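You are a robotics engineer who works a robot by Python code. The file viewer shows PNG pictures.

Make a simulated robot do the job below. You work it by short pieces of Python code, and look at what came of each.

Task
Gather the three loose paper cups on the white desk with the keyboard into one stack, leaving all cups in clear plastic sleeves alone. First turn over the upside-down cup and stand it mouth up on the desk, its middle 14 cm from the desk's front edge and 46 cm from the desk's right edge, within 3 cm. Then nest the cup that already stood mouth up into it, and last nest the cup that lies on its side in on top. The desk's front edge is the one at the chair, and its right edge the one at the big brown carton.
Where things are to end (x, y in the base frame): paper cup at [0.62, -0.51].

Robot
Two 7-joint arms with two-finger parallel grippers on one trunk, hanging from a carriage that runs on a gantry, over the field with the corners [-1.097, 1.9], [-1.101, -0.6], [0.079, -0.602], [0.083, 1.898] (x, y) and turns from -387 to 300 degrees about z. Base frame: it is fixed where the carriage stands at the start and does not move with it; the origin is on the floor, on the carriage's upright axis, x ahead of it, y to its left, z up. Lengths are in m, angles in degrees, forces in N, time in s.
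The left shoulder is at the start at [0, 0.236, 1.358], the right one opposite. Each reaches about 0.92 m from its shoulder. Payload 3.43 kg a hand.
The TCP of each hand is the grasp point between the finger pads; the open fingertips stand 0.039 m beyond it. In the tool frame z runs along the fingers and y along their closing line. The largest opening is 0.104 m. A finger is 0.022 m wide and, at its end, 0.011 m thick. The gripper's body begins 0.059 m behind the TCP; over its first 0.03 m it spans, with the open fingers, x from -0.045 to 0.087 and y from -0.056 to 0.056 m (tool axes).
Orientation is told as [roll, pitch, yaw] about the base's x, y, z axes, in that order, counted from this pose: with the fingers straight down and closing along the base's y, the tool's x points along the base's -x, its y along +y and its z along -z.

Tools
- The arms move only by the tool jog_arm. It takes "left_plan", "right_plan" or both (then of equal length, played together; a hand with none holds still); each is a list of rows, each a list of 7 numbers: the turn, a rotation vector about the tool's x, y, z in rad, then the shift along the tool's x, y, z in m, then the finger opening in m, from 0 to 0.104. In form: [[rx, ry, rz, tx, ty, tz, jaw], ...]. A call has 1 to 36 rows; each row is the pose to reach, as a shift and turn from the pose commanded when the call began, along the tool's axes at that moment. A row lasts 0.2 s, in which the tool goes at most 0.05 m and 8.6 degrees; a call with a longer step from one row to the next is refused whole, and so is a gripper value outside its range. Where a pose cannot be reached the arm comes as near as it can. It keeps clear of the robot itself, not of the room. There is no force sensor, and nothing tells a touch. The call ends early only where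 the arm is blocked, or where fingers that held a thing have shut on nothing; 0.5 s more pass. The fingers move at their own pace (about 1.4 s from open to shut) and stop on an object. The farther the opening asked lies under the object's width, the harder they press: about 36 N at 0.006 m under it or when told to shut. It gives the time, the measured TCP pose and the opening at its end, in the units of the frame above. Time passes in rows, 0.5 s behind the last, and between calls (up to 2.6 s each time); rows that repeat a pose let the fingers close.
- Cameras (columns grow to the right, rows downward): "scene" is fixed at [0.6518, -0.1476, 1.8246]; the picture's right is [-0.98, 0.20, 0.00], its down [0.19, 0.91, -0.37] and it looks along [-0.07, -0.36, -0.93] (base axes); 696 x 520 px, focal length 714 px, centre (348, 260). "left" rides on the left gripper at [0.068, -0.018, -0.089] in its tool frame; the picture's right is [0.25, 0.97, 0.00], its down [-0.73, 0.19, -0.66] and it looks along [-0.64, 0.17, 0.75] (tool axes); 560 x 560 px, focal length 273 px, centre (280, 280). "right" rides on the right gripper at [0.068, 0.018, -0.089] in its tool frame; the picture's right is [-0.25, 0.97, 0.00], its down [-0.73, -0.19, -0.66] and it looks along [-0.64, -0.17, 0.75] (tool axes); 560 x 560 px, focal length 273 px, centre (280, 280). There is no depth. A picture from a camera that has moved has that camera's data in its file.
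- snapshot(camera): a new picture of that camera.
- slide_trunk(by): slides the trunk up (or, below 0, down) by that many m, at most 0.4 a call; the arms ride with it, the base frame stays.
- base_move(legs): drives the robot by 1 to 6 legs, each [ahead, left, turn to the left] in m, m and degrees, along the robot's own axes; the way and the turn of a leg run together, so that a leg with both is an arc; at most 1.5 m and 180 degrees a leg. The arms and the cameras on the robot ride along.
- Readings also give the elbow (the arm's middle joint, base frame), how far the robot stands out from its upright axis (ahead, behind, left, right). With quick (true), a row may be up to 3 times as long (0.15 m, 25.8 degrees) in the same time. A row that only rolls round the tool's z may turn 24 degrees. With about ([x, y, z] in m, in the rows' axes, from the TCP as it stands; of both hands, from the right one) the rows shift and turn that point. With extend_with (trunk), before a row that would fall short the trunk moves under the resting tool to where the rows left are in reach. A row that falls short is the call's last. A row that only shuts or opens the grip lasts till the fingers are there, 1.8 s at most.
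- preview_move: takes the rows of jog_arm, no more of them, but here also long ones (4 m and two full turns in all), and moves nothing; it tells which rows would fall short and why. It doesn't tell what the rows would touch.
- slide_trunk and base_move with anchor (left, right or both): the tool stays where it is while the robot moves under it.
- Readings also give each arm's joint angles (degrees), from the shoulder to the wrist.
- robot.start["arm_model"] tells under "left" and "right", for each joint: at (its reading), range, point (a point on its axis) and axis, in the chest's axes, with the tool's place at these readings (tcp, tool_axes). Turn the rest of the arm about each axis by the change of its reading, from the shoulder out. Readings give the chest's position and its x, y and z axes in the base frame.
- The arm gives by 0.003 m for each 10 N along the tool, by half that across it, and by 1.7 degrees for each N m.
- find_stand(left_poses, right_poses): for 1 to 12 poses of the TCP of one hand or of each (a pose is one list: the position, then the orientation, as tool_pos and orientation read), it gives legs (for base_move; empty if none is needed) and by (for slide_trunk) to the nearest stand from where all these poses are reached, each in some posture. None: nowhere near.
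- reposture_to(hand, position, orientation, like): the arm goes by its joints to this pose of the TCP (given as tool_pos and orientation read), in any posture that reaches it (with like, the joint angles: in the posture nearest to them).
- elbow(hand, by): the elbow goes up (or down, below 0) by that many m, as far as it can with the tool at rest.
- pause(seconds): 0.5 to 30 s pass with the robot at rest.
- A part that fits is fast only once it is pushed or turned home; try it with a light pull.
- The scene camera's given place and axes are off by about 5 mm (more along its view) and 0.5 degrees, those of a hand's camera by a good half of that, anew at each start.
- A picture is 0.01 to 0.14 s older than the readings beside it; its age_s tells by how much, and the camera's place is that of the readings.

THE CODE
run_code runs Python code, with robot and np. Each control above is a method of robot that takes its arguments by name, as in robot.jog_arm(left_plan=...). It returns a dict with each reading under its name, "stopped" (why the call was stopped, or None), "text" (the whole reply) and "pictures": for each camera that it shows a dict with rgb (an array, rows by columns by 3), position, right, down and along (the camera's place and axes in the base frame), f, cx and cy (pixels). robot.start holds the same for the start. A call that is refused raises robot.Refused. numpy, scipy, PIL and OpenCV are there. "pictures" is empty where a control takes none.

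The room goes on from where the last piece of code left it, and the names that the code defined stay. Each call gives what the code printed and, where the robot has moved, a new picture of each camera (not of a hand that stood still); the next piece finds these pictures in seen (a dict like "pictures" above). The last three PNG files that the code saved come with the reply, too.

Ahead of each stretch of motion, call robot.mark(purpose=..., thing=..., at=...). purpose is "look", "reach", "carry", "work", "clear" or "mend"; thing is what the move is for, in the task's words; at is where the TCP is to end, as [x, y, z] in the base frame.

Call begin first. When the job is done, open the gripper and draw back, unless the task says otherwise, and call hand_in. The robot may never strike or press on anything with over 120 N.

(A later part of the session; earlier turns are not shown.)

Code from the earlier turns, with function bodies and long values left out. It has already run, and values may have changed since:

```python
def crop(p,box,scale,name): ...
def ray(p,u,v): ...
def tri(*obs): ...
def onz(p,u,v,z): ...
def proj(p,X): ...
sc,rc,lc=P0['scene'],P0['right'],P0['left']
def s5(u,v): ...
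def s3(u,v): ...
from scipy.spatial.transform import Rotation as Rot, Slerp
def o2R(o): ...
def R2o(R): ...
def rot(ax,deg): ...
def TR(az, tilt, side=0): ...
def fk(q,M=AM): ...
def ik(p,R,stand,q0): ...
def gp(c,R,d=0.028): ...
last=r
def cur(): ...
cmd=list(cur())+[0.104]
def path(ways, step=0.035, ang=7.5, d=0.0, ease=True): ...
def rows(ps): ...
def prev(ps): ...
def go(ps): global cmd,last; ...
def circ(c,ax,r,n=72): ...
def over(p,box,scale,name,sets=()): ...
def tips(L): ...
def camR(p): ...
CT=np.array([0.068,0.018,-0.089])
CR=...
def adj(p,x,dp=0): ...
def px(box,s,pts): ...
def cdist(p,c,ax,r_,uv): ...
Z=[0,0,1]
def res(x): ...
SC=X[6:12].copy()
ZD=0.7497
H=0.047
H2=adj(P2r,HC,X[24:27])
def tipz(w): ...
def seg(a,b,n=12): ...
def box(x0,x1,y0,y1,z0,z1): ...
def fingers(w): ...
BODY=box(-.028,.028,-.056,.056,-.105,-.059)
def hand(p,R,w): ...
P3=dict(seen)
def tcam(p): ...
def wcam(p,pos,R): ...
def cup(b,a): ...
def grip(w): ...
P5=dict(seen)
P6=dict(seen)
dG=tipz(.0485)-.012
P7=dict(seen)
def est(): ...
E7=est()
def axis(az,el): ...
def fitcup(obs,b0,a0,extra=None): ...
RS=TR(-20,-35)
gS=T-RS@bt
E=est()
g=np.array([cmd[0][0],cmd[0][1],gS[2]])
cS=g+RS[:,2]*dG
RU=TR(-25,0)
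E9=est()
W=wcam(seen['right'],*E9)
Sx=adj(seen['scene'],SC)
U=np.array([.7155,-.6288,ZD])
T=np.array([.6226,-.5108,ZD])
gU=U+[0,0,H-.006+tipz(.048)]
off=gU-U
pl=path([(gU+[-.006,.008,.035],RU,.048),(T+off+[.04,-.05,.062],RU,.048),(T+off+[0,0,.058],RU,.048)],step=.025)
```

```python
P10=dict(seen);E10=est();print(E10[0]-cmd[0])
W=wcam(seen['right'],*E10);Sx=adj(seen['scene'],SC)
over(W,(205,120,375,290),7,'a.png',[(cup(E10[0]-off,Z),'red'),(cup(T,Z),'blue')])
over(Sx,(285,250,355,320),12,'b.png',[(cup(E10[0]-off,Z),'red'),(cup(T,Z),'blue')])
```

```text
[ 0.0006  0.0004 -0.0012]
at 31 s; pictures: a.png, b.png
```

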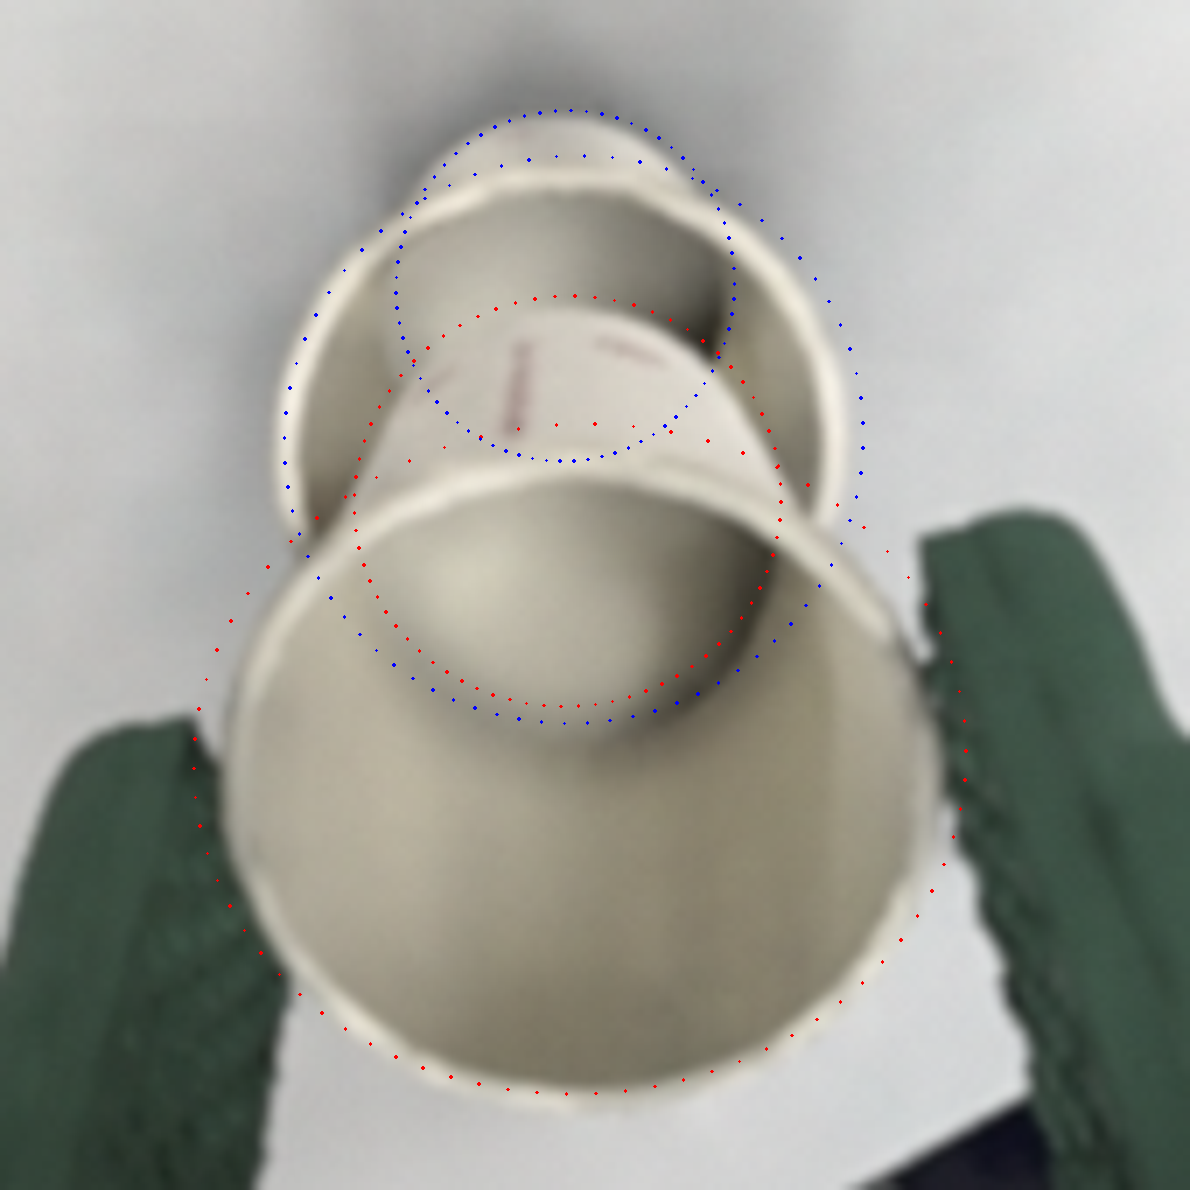

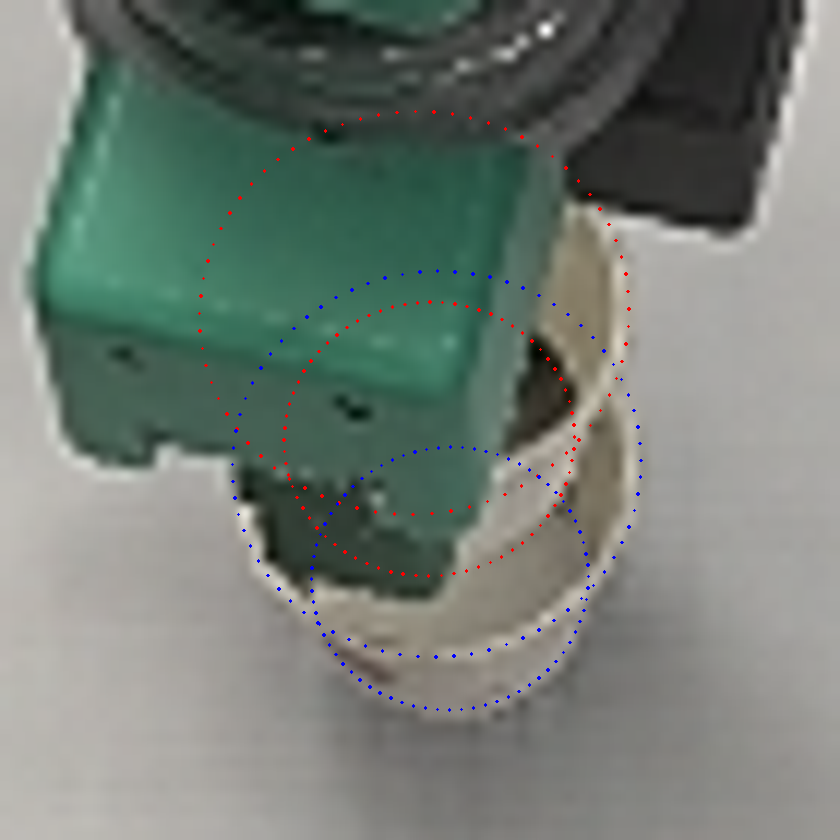

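```python
cmd[0]=E10[0];T=T-RU[:,1]*.001
g=T+off+[0,0,.0075]
go(path([(g,RU,.048)],step=.012))
E=est();W=wcam(last['pictures']['right'],*cur()) if last['pictures'] else None
print(last['pictures'].keys())
```

```text
rows 6 stopped None t 32.6 pos [ 0.6219 -0.5098  0.8268] err [-0.0011  0.0001  0.0004] angerr [-0.0906  0.0423 -0.1   ] w 0.0481 [74.8, -46.5, 59.2, 74.3, 146.5, 105.5, -12.3] [0.2455, -0.4831, 1.0966] chest z 1.3588
{"right joints allow a turn about the tool's z of": [190.0, -160.0]}
dict_keys([])
at 33 s; pictures: scene, right
```

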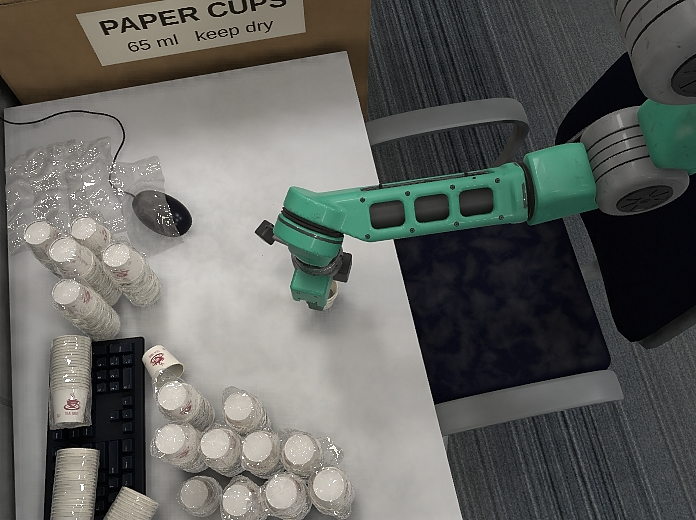

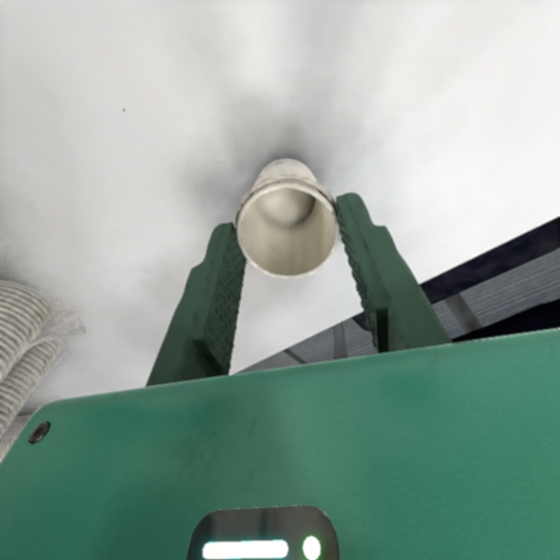

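```python
P11=dict(seen);E11=est()
S0=adj(sc,SC)
oh=[(H2,'b',px((40,170),7,[(520,243),(600,275),(700,340),(780,405),(808,445)])),(H2,'m',px((40,170),7,[(158,548),(643,806)]))]
os_=[(S0,'b',px((110,190),5,[(162,846),(180,812),(212,785),(248,772)])),(S0,'m',px((110,190),5,[(374,885),(365,915),(345,935)]))]
bS,aS=fitcup(oh+os_,[.89,-.472,.768],axis(120,9.5),extra=lambda b,a:[(b[2]-ZD-.018)/.001,(a[2]-.17)/.01])
def Ecam(P): R=camR(P['right'])@CR.T;return P['right']['position']-R@CT,R
H3=wcam(P3['right'],*Ecam(P3));H5=wcam(P5['right'],*Ecam(P5));H7=wcam(P7['right'],*E7)
over(H3,(0,150,170,430),4,'a.png',[(cup(bS,aS),'red')])
over(H2,(0,110,200,400),4,'b.png',[(cup(bS,aS),'red'),(circ((.841,-.367,ZD),Z,.028),'blue')])
over(S0,(100,320,280,470),7,'c.png',[(cup(bS,aS),'red'),(circ((.841,-.367,ZD),Z,.028),'blue'),(circ((.841,-.367,.907),Z,.0183),'blue')])
```

```text
b [ 0.8901 -0.4691  0.7686] a [-0.4824  0.8586  0.1737] az 119.32961251625389 el 10.00406278740707 rms 0.4812180973675993
at 33 s; pictures: a.png, b.png, c.png
```

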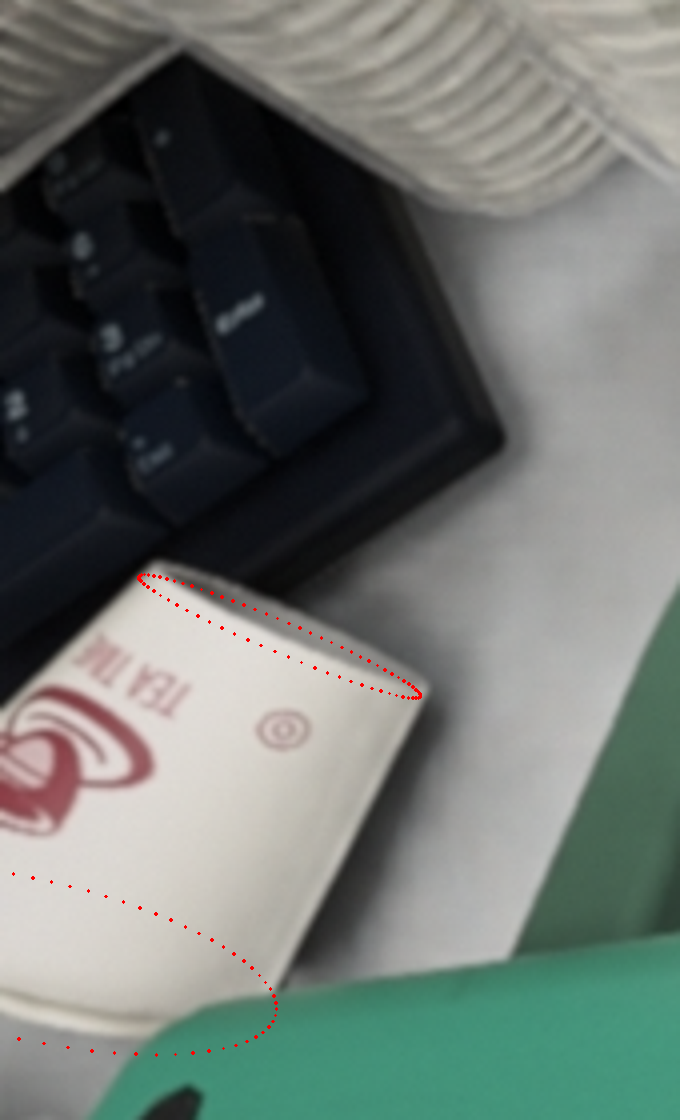

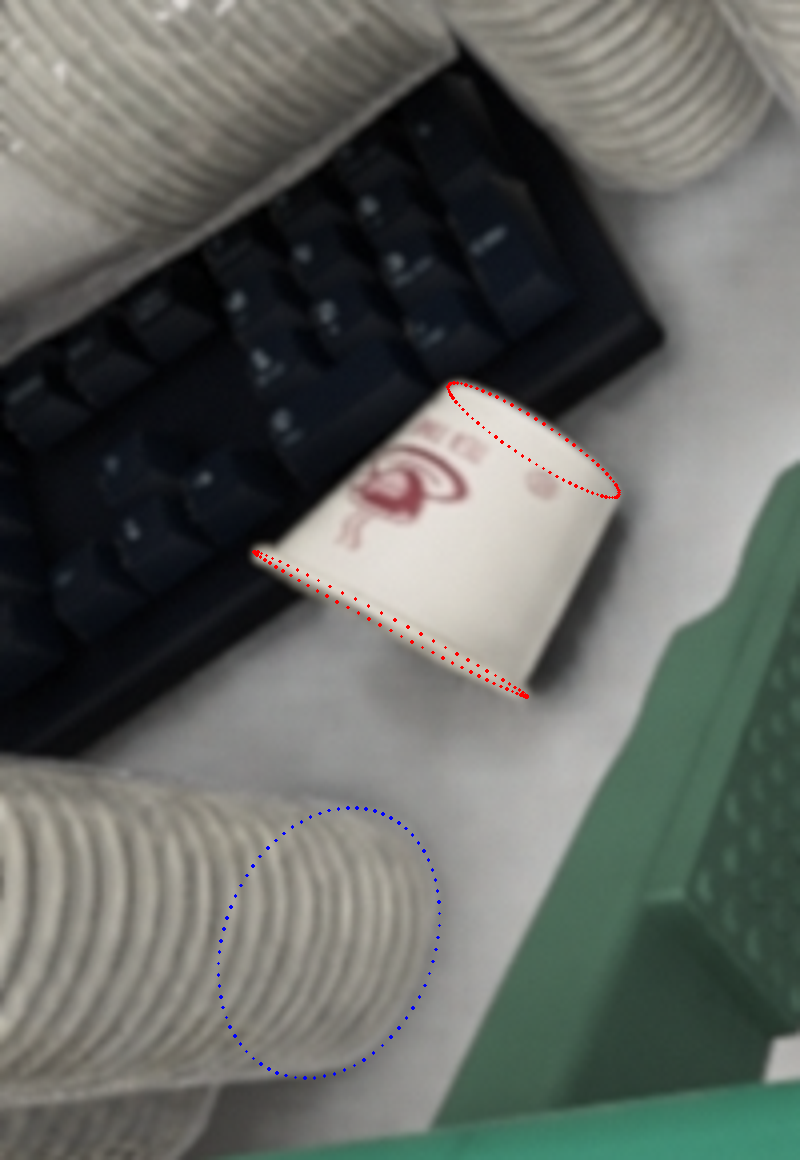

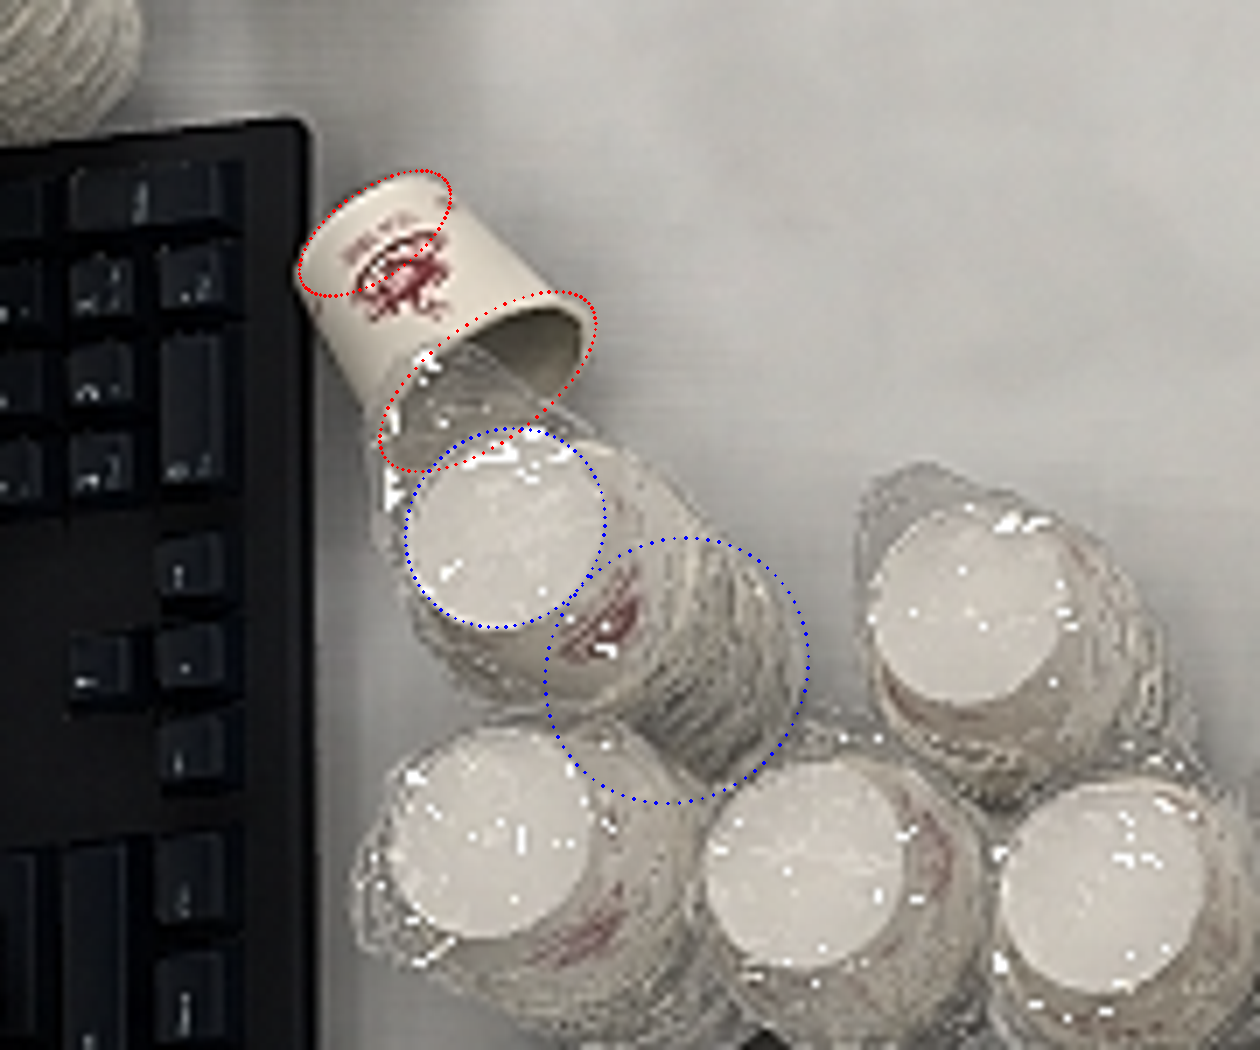

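```python
print('kb corner',tri((H3,505/4,150+440/4),(H2,666/4,110+338/4),(S0,100+312/7,320+127/7)))
print('kb top',tri((H3,465/4,150+425/4),(H2,640/4,110+320/4),(S0,100+298/7,320+122/7)))
print('enter',tri((H3,240/4,150+313/4),(H2,490/4,110+243/4),(S0,100+142/7,320+195/7)))
print('0',tri((H2,283/4,110+423/4),(S0,100+178/7,320+468/7)))
print('edge',onz(H2,90/4,110+750/4,ZD+.003),onz(S0,100+320/7,320+900/7,ZD+.003),'keys edge',onz(S0,100+238/7,320+400/7,ZD+.014))
sleeves=[(.8967,-.5824,.90),(.966,-.539,.91),(.841,-.367,.92),(.76,-.338,.915),(.962,-.597,.92)]
GREY=box(-.046,-.02,-.018,.018,-.115,-.08);CAM=box(.055,.10,.002,.042,-.118,-.078);STRUT=box(.03,.07,.0,.03,-.13,-.1)
WR=np.vstack([circ((0,0,z),Z,r_,24) for z,r_ in[(-.11,.036),(-.13,.036),(-.15,.036),(-.17,.045),(-.19,.055),(-.215,.055)]])
def clear(p,R,w):
    o={}
    for n,G in dict(fing=fingers(w),body=BODY,grey=GREY,cam=np.vstack([CAM,STRUT]),wr=WR).items():
        Q=G@R.T+p;d=[np.hypot(np.maximum(np.linalg.norm(Q[:,:2]-s[:2],axis=1)-.028,0),np.maximum(Q[:,2]-s[2],0)).min() for s in sleeves];o[n]=(round(min(d),3),int(np.argmin(d)))
    Q=fingers(w)@R.T+p;u=Q[:,0]-(.905+(Q[:,1]+.5)*.08)
    o['desk']=round(Q[:,2].min()-ZD,4);o['kb']=round(np.hypot(np.maximum(-u,0),np.maximum(Q[:,2]-ZD-.014,0)).min(),4);o['keys']=round(np.hypot(np.maximum(.013-u,0),np.maximum(Q[:,2]-ZD-.024,0)).min(),4)
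    return {k:(float(v) if np.isscalar(v) else (float(v[0]),v[1])) for k,v in o.items()}
mS=bS+aS*(H-.001);print(mS)
for tilt,side in[(0,0),(0,10),(5,10),(10,15),(15,20)]:
    R=TR(-60.5,tilt,side);c=mS-aS*.004;print(tilt,side,clear(c-R[:,2]*(tipz(.048)-.007),R,.062))
```

```text
kb corner (array([ 0.9059, -0.5014,  0.7525]), [0.0011, 0.0006, 0.0008])
kb top (array([ 0.907 , -0.5007,  0.7597]), [0.0011, 0.0008, 0.0007])
enter (array([ 0.9378, -0.486 ,  0.7725]), [0.0006, 0.0012, 0.0006])
0 (array([ 0.935 , -0.4252,  0.7728]), [0.0004, 0.0004])
edge [ 0.9192 -0.334   0.7527] [ 0.9195 -0.3338  0.7527] keys edge [ 0.9239 -0.44    0.7637]
[ 0.8679 -0.4296  0.7766]
0 0 {'fing': (0.036, 2), 'body': (0.016, 2), 'grey': (0.0, 2), 'cam': (0.016, 0), 'wr': (0.009, 2), 'desk': 0.0165, 'kb': 0.0025, 'keys': 0.0124}
0 10 {'fing': (0.032, 2), 'body': (0.016, 2), 'grey': (0.0, 2), 'cam': (0.015, 0), 'wr': (0.014, 2), 'desk': 0.0094, 'kb': 0.0094, 'keys': 0.0116}
5 10 {'fing': (0.026, 2), 'body': (0.005, 2), 'grey': (0.0, 2), 'cam': (0.024, 0), 'wr': (0.003, 2), 'desk': 0.0085, 'kb': 0.0103, 'keys': 0.0113}
10 15 {'fing': (0.018, 2), 'body': (0.0, 2), 'grey': (0.0, 2), 'cam': (0.034, 0), 'wr': (0.0, 2), 'desk': 0.0043, 'kb': 0.0144, 'keys': 0.0125}
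15 20 {'fing': (0.011, 2), 'body': (0.0, 2), 'grey': (0.0, 2), 'cam': (0.044, 0), 'wr': (0.0, 2), 'desk': 0.0004, 'kb': 0.0175, 'keys': 0.0156}
at 33 s; pictures: none, as the robot has not moved
```

```python
def allhand(p,R): return [(BODY@R.T+p,'blue'),(GREY@R.T+p,'red'),(CAM@R.T+p,'yellow'),(WR@R.T+p,'magenta')]
over(adj(P11['scene'],SC),(240,170,380,320),7,'a.png',allhand(*E11))
over(adj(P7['scene'],SC),(300,260,480,380),7,'b.png',allhand(*E7))
over(adj(P6['scene'],SC),(120,210,330,350),6,'c.png',allhand(*Ecam(P6)))
for tilt,side in[(-2,12),(-4,12),(-4,16),(-6,16)]:
    R=TR(-60.5,tilt,side);c=mS-aS*.005;print(tilt,side,clear(c-R[:,2]*(tipz(.048)-.007),R,.062))
```

```text
-2 12 {'fing': (0.036, 2), 'body': (0.02, 2), 'grey': (0.004, 2), 'cam': (0.01, 0), 'wr': (0.021, 2), 'desk': 0.0075, 'kb': 0.0101, 'keys': 0.0112}
-4 12 {'fing': (0.037, 2), 'body': (0.022, 2), 'grey': (0.008, 2), 'cam': (0.005, 0), 'wr': (0.026, 2), 'desk': 0.0071, 'kb': 0.0098, 'keys': 0.0113}
-4 16 {'fing': (0.036, 2), 'body': (0.023, 2), 'grey': (0.011, 2), 'cam': (0.005, 0), 'wr': (0.029, 2), 'desk': 0.0044, 'kb': 0.0123, 'keys': 0.0118}
-6 16 {'fing': (0.037, 2), 'body': (0.025, 2), 'grey': (0.014, 2), 'cam': (0.0, 0), 'wr': (0.034, 2), 'desk': 0.0041, 'kb': 0.012, 'keys': 0.0118}
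at 33 s; pictures: a.png, b.png, c.png
```

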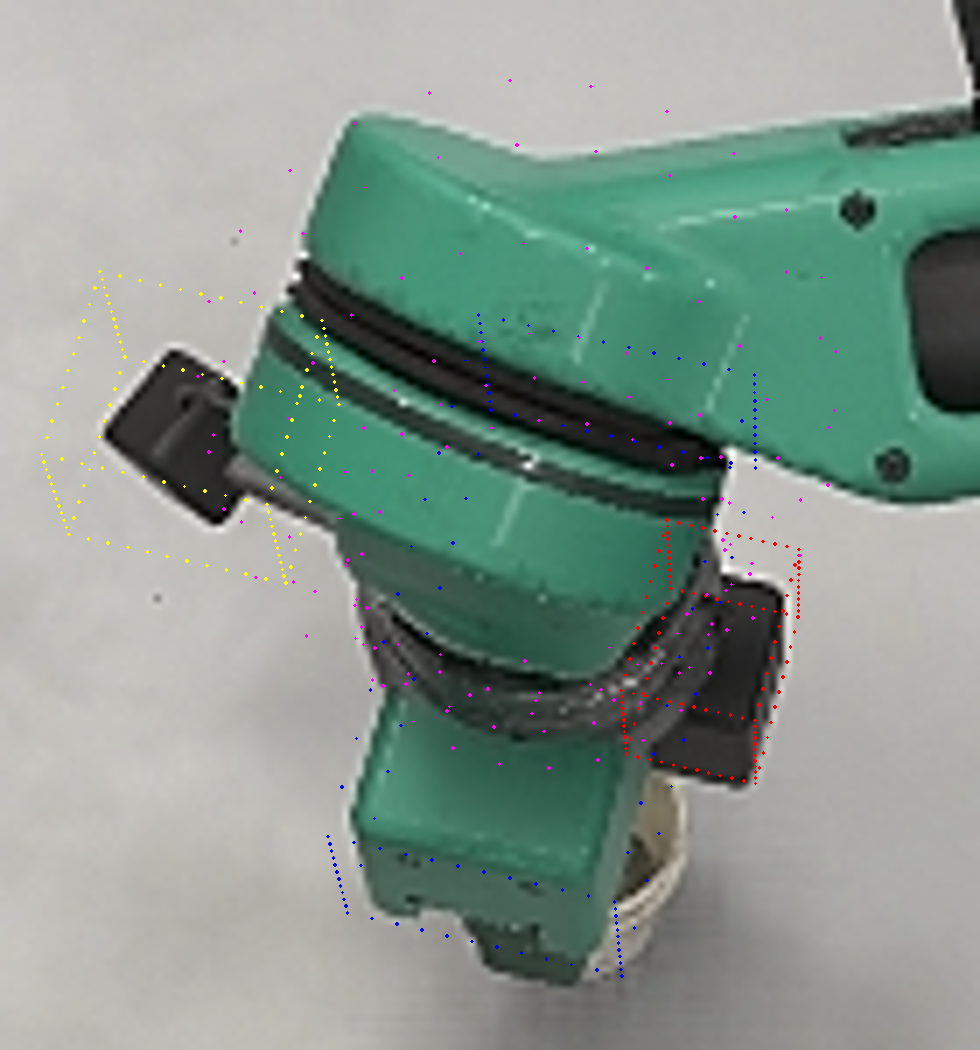

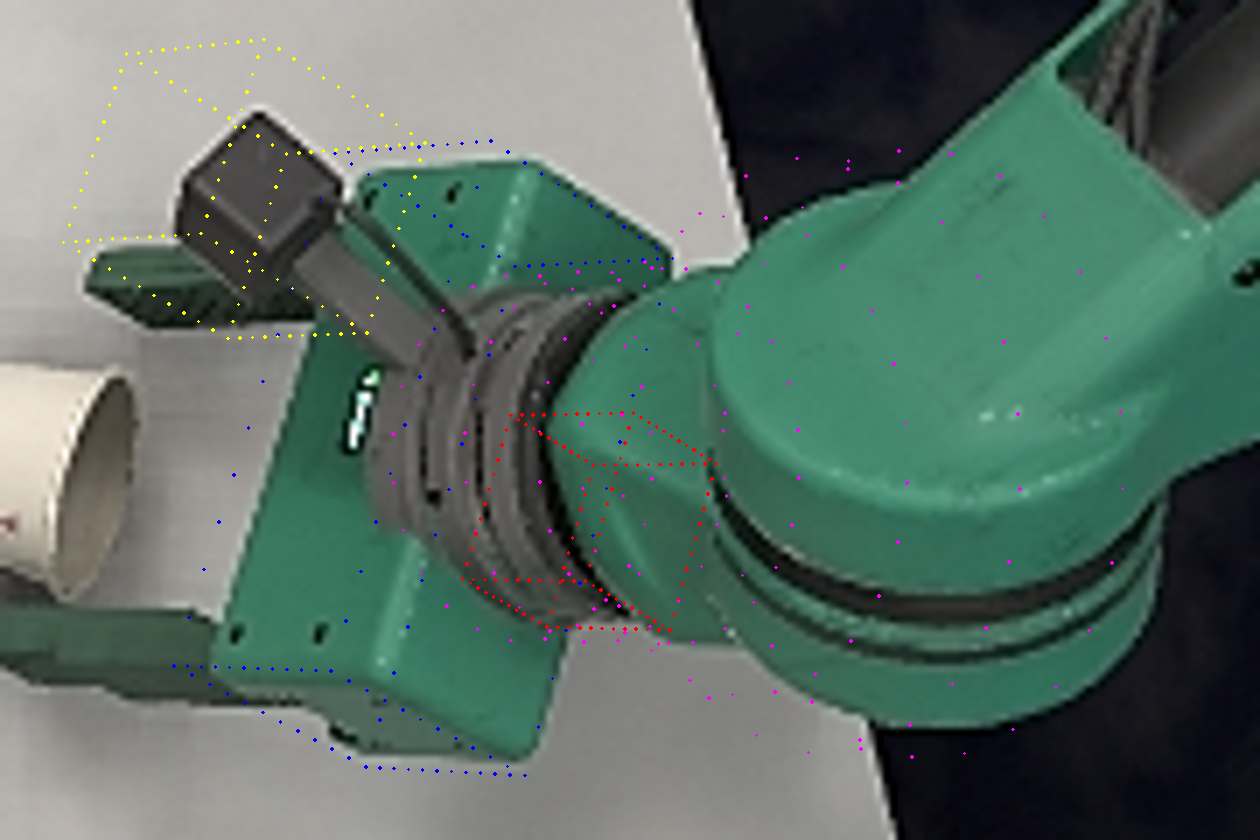

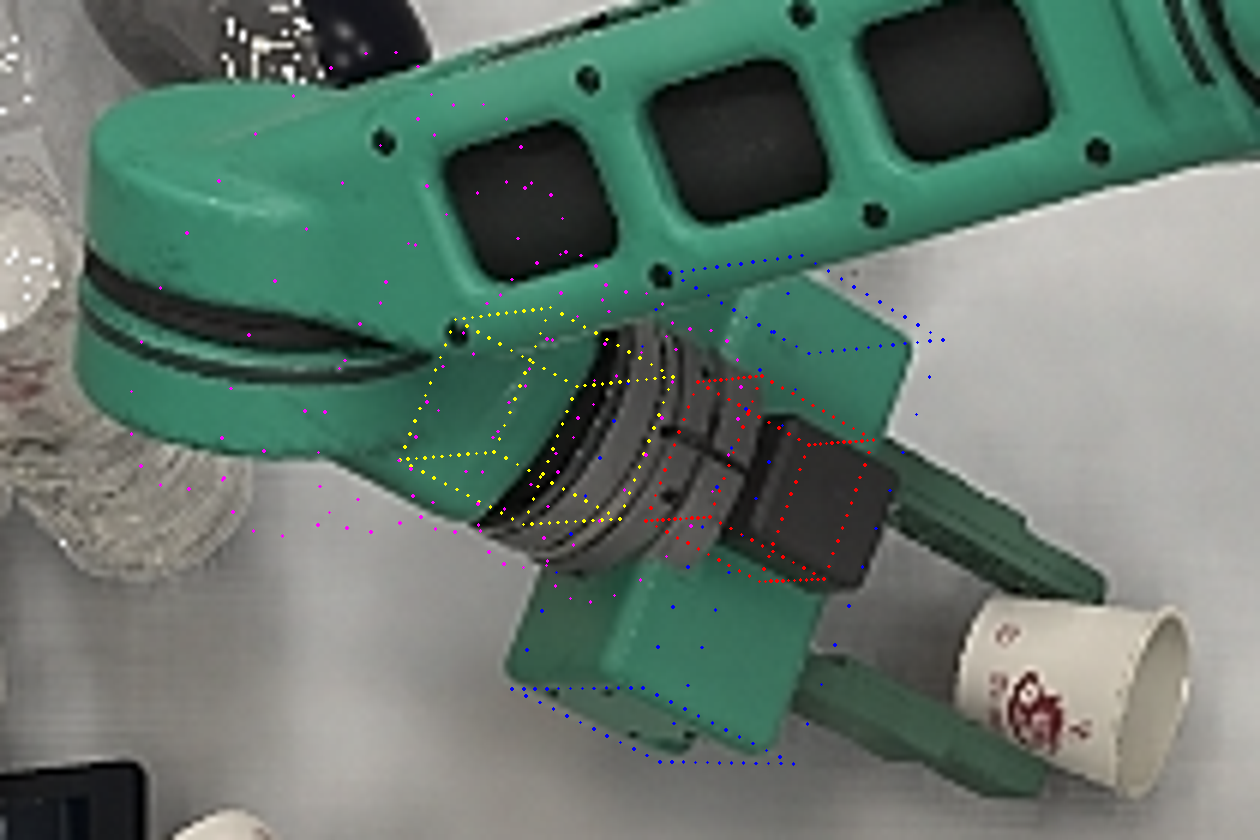

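```python
GREY=box(-.046,-.02,-.018,.018,-.108,-.068);CAM=box(.055,.089,.004,.036,-.113,-.078)
R_=TR(-60.7,-5);RS3=rot(aS,13)@R_
if RS3[0,2]<0: RS3=rot(aS,-13)@R_
print(RS3[:,2]);dS=tipz(.048)-.007;cS3=mS-aS*.0055;gS3=cS3-RS3[:,2]*dS;print(clear(gS3,RS3,.062))
c0=cmd[0]+cmd[1][:,2]*dS;pre=cS3-RS3[:,2]*.048
sv=cmd[2];cmd[2]=.06
pl=path([(c0+[.004,0,.028],TR(-27,0),.064),(pre+[-.075,-.04,.012],RS3,.064),(pre,RS3,.064)],d=dS,step=.03);cmd[2]=sv
ok=True
for p,R,j in pl:
    c=clear(p,R,j);print(p,c);ok&=min(c[k][0] for k in('fing','body','grey','cam','wr'))>.008
t=prev(pl+[(gS3,RS3,.062)]);ok&='every row is in reach' in t['text']
if ok:
    robot.mark(purpose='clear',thing='paper cup that stood mouth up',at=[float(x) for x in cmd[0]]);grip(.06)
    robot.mark(purpose='reach',thing='paper cup that lies on its side',at=[float(x) for x in gS3]);go(pl)
```

```text
[ 0.1549  0.1819 -0.971 ]
{'fing': (0.039, 2), 'body': (0.025, 2), 'grey': (0.009, 2), 'cam': (0.015, 0), 'wr': (0.029, 2), 'desk': 0.0062, 'kb': 0.0098, 'keys': 0.0104}
[ 0.6245 -0.5099  0.8456] {'fing': (0.141, 3), 'body': (0.131, 3), 'grey': (0.179, 3), 'cam': (0.17, 0), 'wr': (0.16, 3), 'desk': 0.0651, 'kb': 0.259, 'keys': 0.2701}
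[ 0.632  -0.51    0.8546] {'fing': (0.136, 3), 'body': (0.13, 3), 'grey': (0.174, 3), 'cam': (0.167, 0), 'wr': (0.161, 3), 'desk': 0.0727, 'kb': 0.2508, 'keys': 0.2614}
[ 0.6508 -0.5087  0.8549] {'fing': (0.125, 3), 'body': (0.122, 3), 'grey': (0.161, 3), 'cam': (0.154, 0), 'wr': (0.155, 3), 'desk': 0.0712, 'kb': 0.2295, 'keys': 0.2396}
[ 0.6786 -0.5056  0.855 ] {'fing': (0.107, 3), 'body': (0.104, 3), 'grey': (0.141, 3), 'cam': (0.135, 0), 'wr': (0.144, 3), 'desk': 0.0696, 'kb': 0.2003, 'keys': 0.2098}
[ 0.7113 -0.5011  0.8551] {'fing': (0.094, 3), 'body': (0.089, 3), 'grey': (0.117, 3), 'cam': (0.111, 0), 'wr': (0.133, 3), 'desk': 0.068, 'kb': 0.1675, 'keys': 0.1761}
[ 0.745  -0.4956  0.855 ] {'fing': (0.081, 2), 'body': (0.083, 2), 'grey': (0.098, 3), 'cam': (0.087, 0), 'wr': (0.125, 3), 'desk': 0.0664, 'kb': 0.1357, 'keys': 0.1428}
[ 0.7755 -0.4893  0.8548] {'fing': (0.063, 2), 'body': (0.063, 2), 'grey': (0.088, 3), 'cam': (0.067, 0), 'wr': (0.111, 0), 'desk': 0.0648, 'kb': 0.1094, 'keys': 0.1144}
[ 0.8011 -0.4813  0.854 ] {'fing': (0.052, 2), 'body': (0.049, 2), 'grey': (0.069, 2), 'cam': (0.047, 0), 'wr': (0.096, 2), 'desk': 0.0635, 'kb': 0.0906, 'keys': 0.093}
[ 0.8256 -0.469   0.8504] {'fing': (0.043, 2), 'body': (0.036, 2), 'grey': (0.046, 2), 'cam': (0.027, 0), 'wr': (0.078, 2), 'desk': 0.0599, 'kb': 0.0741, 'keys': 0.0734}
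[ 0.8494 -0.454   0.8452] {'fing': (0.04, 2), 'body': (0.031, 2), 'grey': (0.024, 2), 'cam': (0.017, 0), 'wr': (0.059, 2), 'desk': 0.0547, 'kb': 0.0611, 'keys': 0.0562}
[ 0.8598 -0.4469  0.8428] {'fing': (0.04, 2), 'body': (0.029, 2), 'grey': (0.016, 2), 'cam': (0.015, 0), 'wr': (0.051, 2), 'desk': 0.0523, 'kb': 0.0563, 'keys': 0.05}
every row is in reach
rows 1 stopped None t 33.4 pos [ 0.6217 -0.5093  0.8259] err [-0.0013  0.0006 -0.0005] angerr [-0.0906  0.0423 -0.1   ] w 0.0601 [74.8, -46.5, 59.2, 74.4, 146.6, 105.5, -12.3] [0.2455, -0.4831, 1.0966] chest z 1.3588
{"right joints allow a turn about the tool's z of": [190.0, -160.0]}
rows 11 stopped None t 36.0 pos [ 0.8585 -0.4458  0.8421] err [-0.0013  0.0011 -0.0007] angerr [0.2111 0.171  0.0328] w 0.0641 [70.5, 6.2, 38.3, 42.1, 162.9, 93.2, 33.2] [0.4545, -0.486, 1.1082] chest z 1.3588
{"right joints allow a turn about the tool's z of": [140.0, -200.0]}
at 36 s; pictures: scene, right
```

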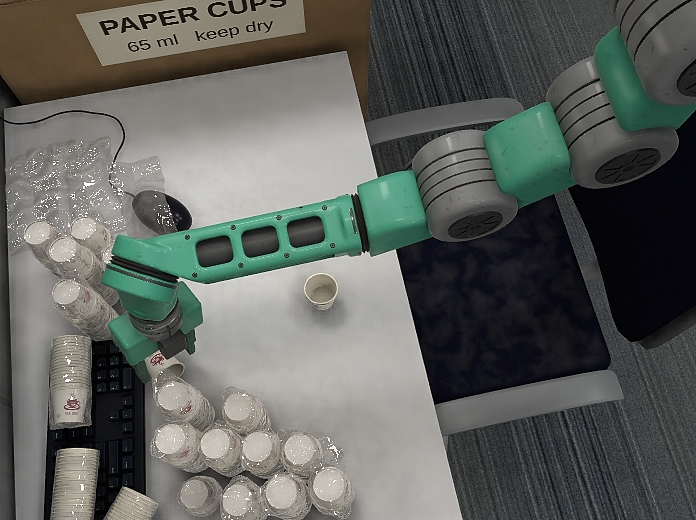

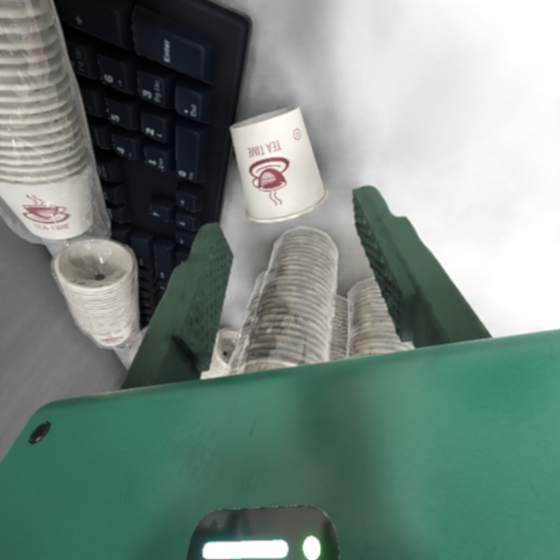

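```python
P12=dict(seen);E12=est();print(E12[0]-cmd[0])
W=wcam(seen['right'],*E12);Sx=adj(seen['scene'],SC)
over(W,(190,90,390,300),5,'a.png',[(cup(bS,aS),'red'),(circ((.841,-.367,ZD),Z,.028),'blue')])
over(Sx,(285,255,355,325),12,'b.png',[(cup(T+[0,0,.005],Z),'red'),(cup(T,Z),'blue')])
over(Sx,(70,230,250,440),5,'c.png')
```

```text
[-0.0012  0.0012 -0.0013]
at 36 s; pictures: a.png, b.png, c.png
```

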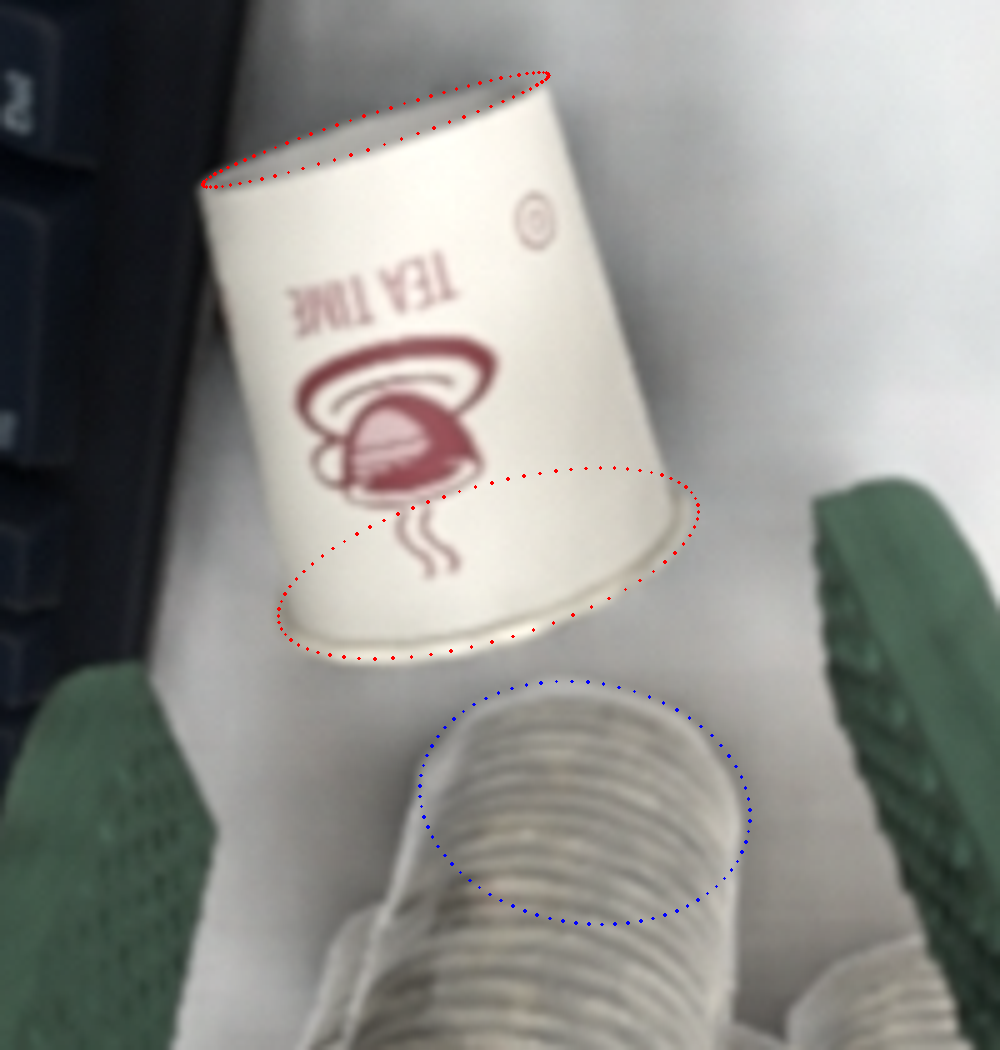

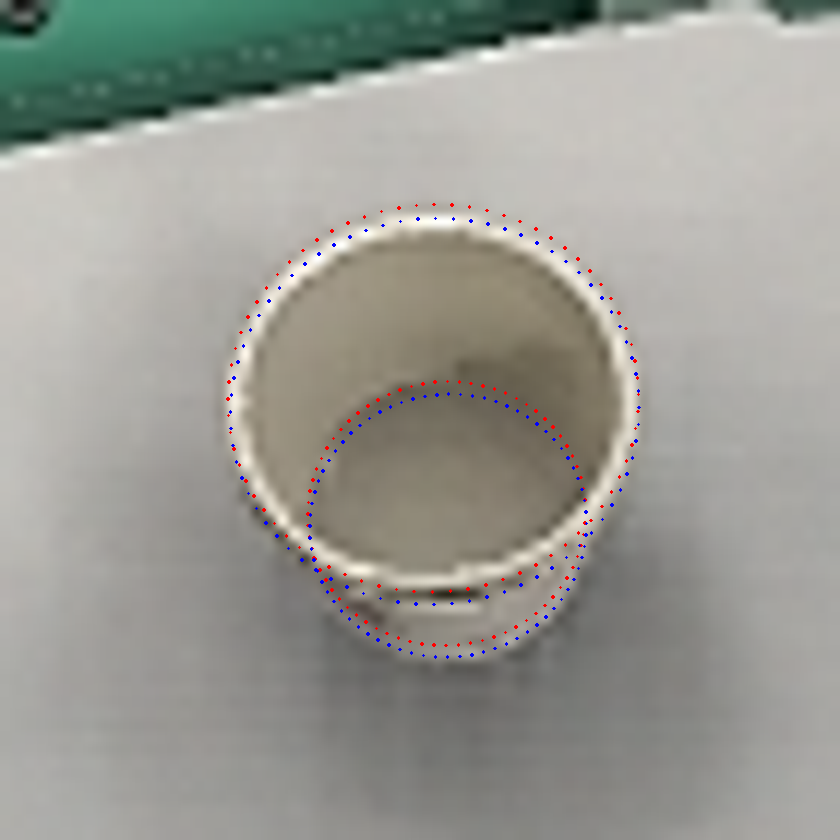

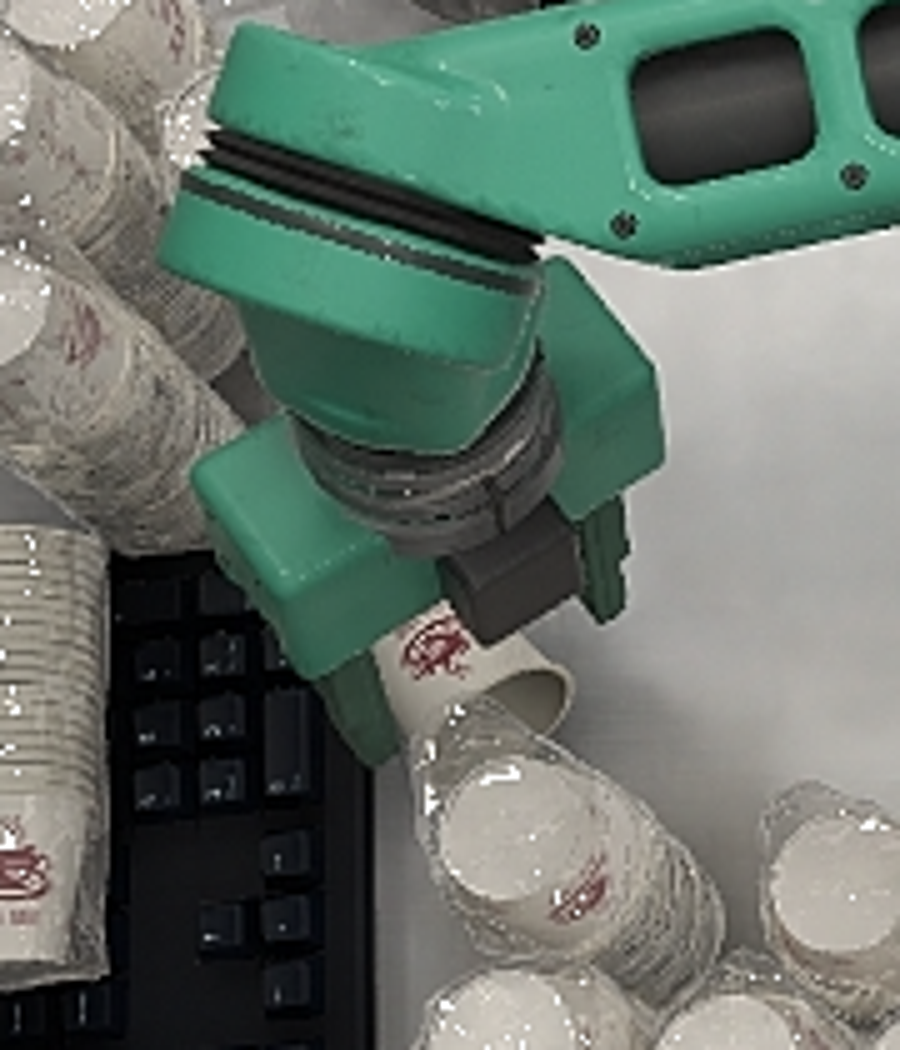

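```python
cmd[0]=E12[0]
go(path([(gS3,RS3,.061)],step=.014)+[(gS3,RS3,.048)])
```

```text
rows 6 stopped None t 39.0 pos [ 0.8674 -0.4395  0.797 ] err [ 0.0001 -0.0013  0.0008] angerr [0.1229 0.1238 0.0328] w 0.0482 [69.8, 17.5, 16.8, 48.6, 165.0, 88.2, 35.2] [0.4658, -0.483, 1.0905] chest z 1.3552
{"right joints allow a turn about the tool's z of": [130.0, -200.0]}
at 39 s; pictures: scene, right
```

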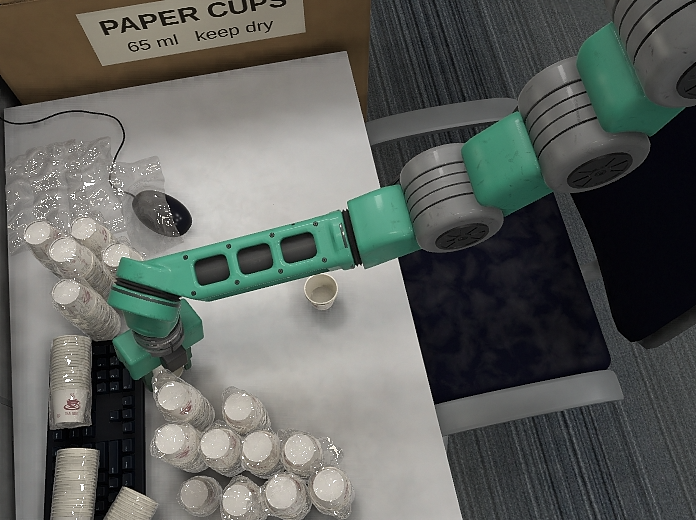

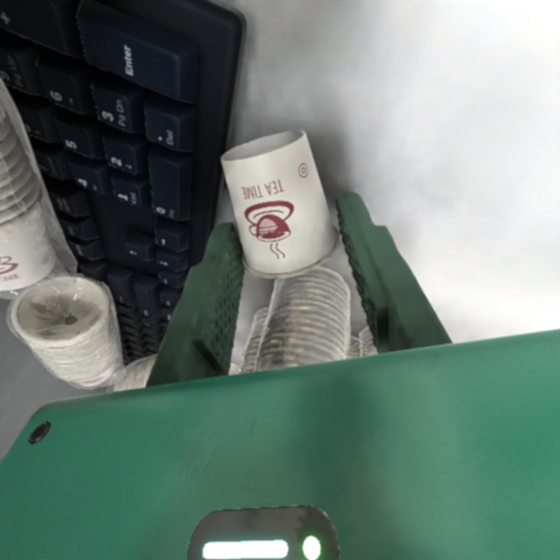

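```python
P13=dict(seen);E13=est();print(E13[0]-cmd[0]);cmd[0]=(E13[0]*2+cmd[0])/3
bt=E13[1].T@(bS-cmd[0]);at_=RS3.T@aS;print(bt,at_);bt[1]=0
RL=TR(-28,-5);aL=RL@at_;mL=np.array([.76,-.495,mS[2]]);bL=mL-aL*(H-.001);gL=bL-RL@bt
pl=path([(cmd[0]+[-.012,-.009,.016],RS3,.048),((.795,-.478,gL[2]+.02),Slerp([0,1],Rot.from_matrix(np.array([RS3,RL])))(.4).as_matrix(),.048),(gL+[0.001,0,.006],RL,.048),(gL,RL,.048)],step=.02,ang=6)
ok=True
for p,R,j in pl:
    c=clear(p,R,j);print(p,round(cup(p+R@bt,R@at_)[:,2].min()-ZD,4),c);ok&=min(c[k][0] for k in('fing','body','grey','cam','wr'))>.008
t=prev(pl);ok&='every row is in reach' in t['text']
if ok:
    robot.mark(purpose='carry',thing='paper cup that lies on its side',at=[float(x) for x in gL]);go(pl)
```

```text
[-0.     -0.0012  0.0005]
[ 0.0397 -0.0003  0.0251] [-0.9962  0.0005 -0.0872]
[ 0.8621 -0.4432  0.8061] 0.0104 {'fing': (0.037, 2), 'body': (0.027, 2), 'grey': (0.012, 2), 'cam': (0.014, 0), 'wr': (0.033, 2), 'desk': 0.0203, 'kb': 0.0233, 'keys': 0.0244}
[ 0.8499 -0.4512  0.8135] 0.0179 {'fing': (0.037, 2), 'body': (0.028, 2), 'grey': (0.021, 2), 'cam': (0.012, 0), 'wr': (0.041, 2), 'desk': 0.028, 'kb': 0.0354, 'keys': 0.0384}
[ 0.8319 -0.4601  0.8154] 0.0199 {'fing': (0.035, 2), 'body': (0.024, 2), 'grey': (0.035, 2), 'cam': (0.015, 0), 'wr': (0.051, 2), 'desk': 0.0307, 'kb': 0.0493, 'keys': 0.0558}
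[ 0.8125 -0.4689  0.8166] 0.021 {'fing': (0.039, 2), 'body': (0.029, 2), 'grey': (0.053, 2), 'cam': (0.021, 0), 'wr': (0.063, 2), 'desk': 0.0326, 'kb': 0.0667, 'keys': 0.0752}
[ 0.797  -0.4767  0.8171] 0.0213 {'fing': (0.048, 2), 'body': (0.038, 2), 'grey': (0.07, 2), 'cam': (0.027, 0), 'wr': (0.073, 2), 'desk': 0.0339, 'kb': 0.0816, 'keys': 0.0912}
[ 0.7875 -0.4836  0.8165] 0.0207 {'fing': (0.057, 2), 'body': (0.046, 2), 'grey': (0.082, 3), 'cam': (0.027, 0), 'wr': (0.079, 2), 'desk': 0.0344, 'kb': 0.0918, 'keys': 0.1021}
[ 0.7797 -0.4905  0.8142] 0.0183 {'fing': (0.067, 2), 'body': (0.055, 2), 'grey': (0.089, 3), 'cam': (0.027, 0), 'wr': (0.08, 0), 'desk': 0.0332, 'kb': 0.1006, 'keys': 0.1115}
[ 0.7733 -0.4961  0.8101] 0.0142 {'fing': (0.076, 2), 'body': (0.063, 2), 'grey': (0.095, 3), 'cam': (0.026, 0), 'wr': (0.08, 0), 'desk': 0.0302, 'kb': 0.1082, 'keys': 0.1183}
[ 0.7685 -0.4987  0.804 ] 0.0078 {'fing': (0.081, 2), 'body': (0.067, 2), 'grey': (0.099, 3), 'cam': (0.027, 0), 'wr': (0.081, 0), 'desk': 0.0251, 'kb': 0.1138, 'keys': 0.1243}
[ 0.767  -0.4987  0.7971] 0.0009 {'fing': (0.082, 2), 'body': (0.067, 2), 'grey': (0.1, 3), 'cam': (0.027, 0), 'wr': (0.081, 0), 'desk': 0.0184, 'kb': 0.114, 'keys': 0.1252}
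every row is in reach
rows 10 stopped None t 41.5 pos [ 0.7676 -0.4976  0.7969] err [ 0.0006  0.0011 -0.0002] angerr [0.0059 0.2234 0.0089] w 0.0488 [73.2, 1.9, 27.6, 57.0, 145.9, 111.4, -10.7] [0.4149, -0.4901, 1.0692] chest z 1.3552
{"right joints allow a turn about the tool's z of": [180.0, -160.0]}
at 42 s; pictures: scene, right
```

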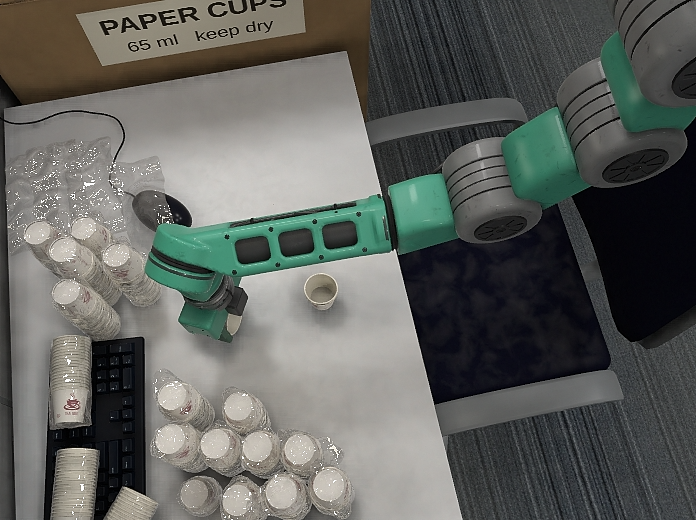

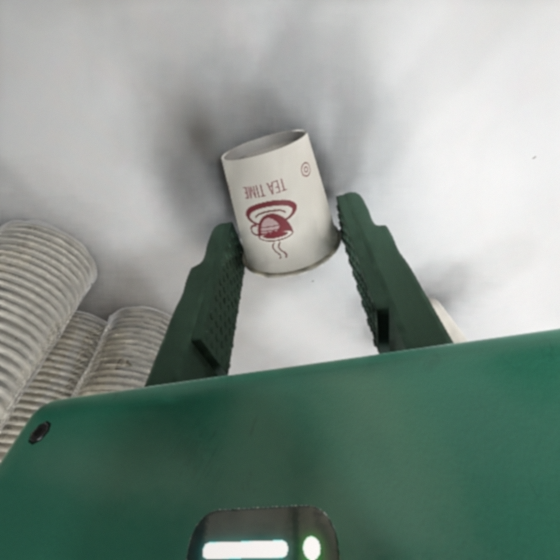

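```python
E=est();print(E[0]-cmd[0]);dd=(E[0]-cmd[0])*.7;cmd[0]=cmd[0]+dd;mL=mL+[dd[0],dd[1],0];mL[2]=ZD+.0258;bL=mL-aL*(H-.001)
RG=TR(-28,48);ct=np.array([.003,0,tipz(.048)-.006]);gG=mL-RG@ct
robot.mark(purpose='clear',thing='paper cup that lies on its side',at=[float(x) for x in cmd[0]]);grip(.06)
robot.mark(purpose='reach',thing='paper cup that lies on its side',at=[float(x) for x in gG])
pl=path([(gG+RG[:,2]*dS,RG,.066)],d=dS);pl=[(p,R,.068) for p,R,j in pl];prev(pl);go(pl)
```

```text
[ 0.0005  0.0009 -0.0003]
rows 1 stopped None t 42.3 pos [ 0.7674 -0.4976  0.7966] err [ 0.      0.0005 -0.0003] angerr [0.0059 0.2234 0.0089] w 0.0596 [73.2, 1.9, 27.6, 57.0, 146.0, 111.3, -10.7] [0.4149, -0.4901, 1.0692] chest z 1.3552
{"right joints allow a turn about the tool's z of": [180.0, -160.0]}
every row is in reach
rows 9 stopped None t 44.8 pos [ 0.7428 -0.4872  0.7887] err [-0.0012 -0.0015  0.0006] angerr [ 0.0226  0.3279 -0.2483] w 0.0674 [56.9, -24.1, 18.7, 84.2, 123.2, 56.0, 47.2] [0.2509, -0.4956, 1.0451] chest z 1.3552
{"right joints allow a turn about the tool's z of": [120.0, -230.0]}
at 45 s; pictures: scene, right
```

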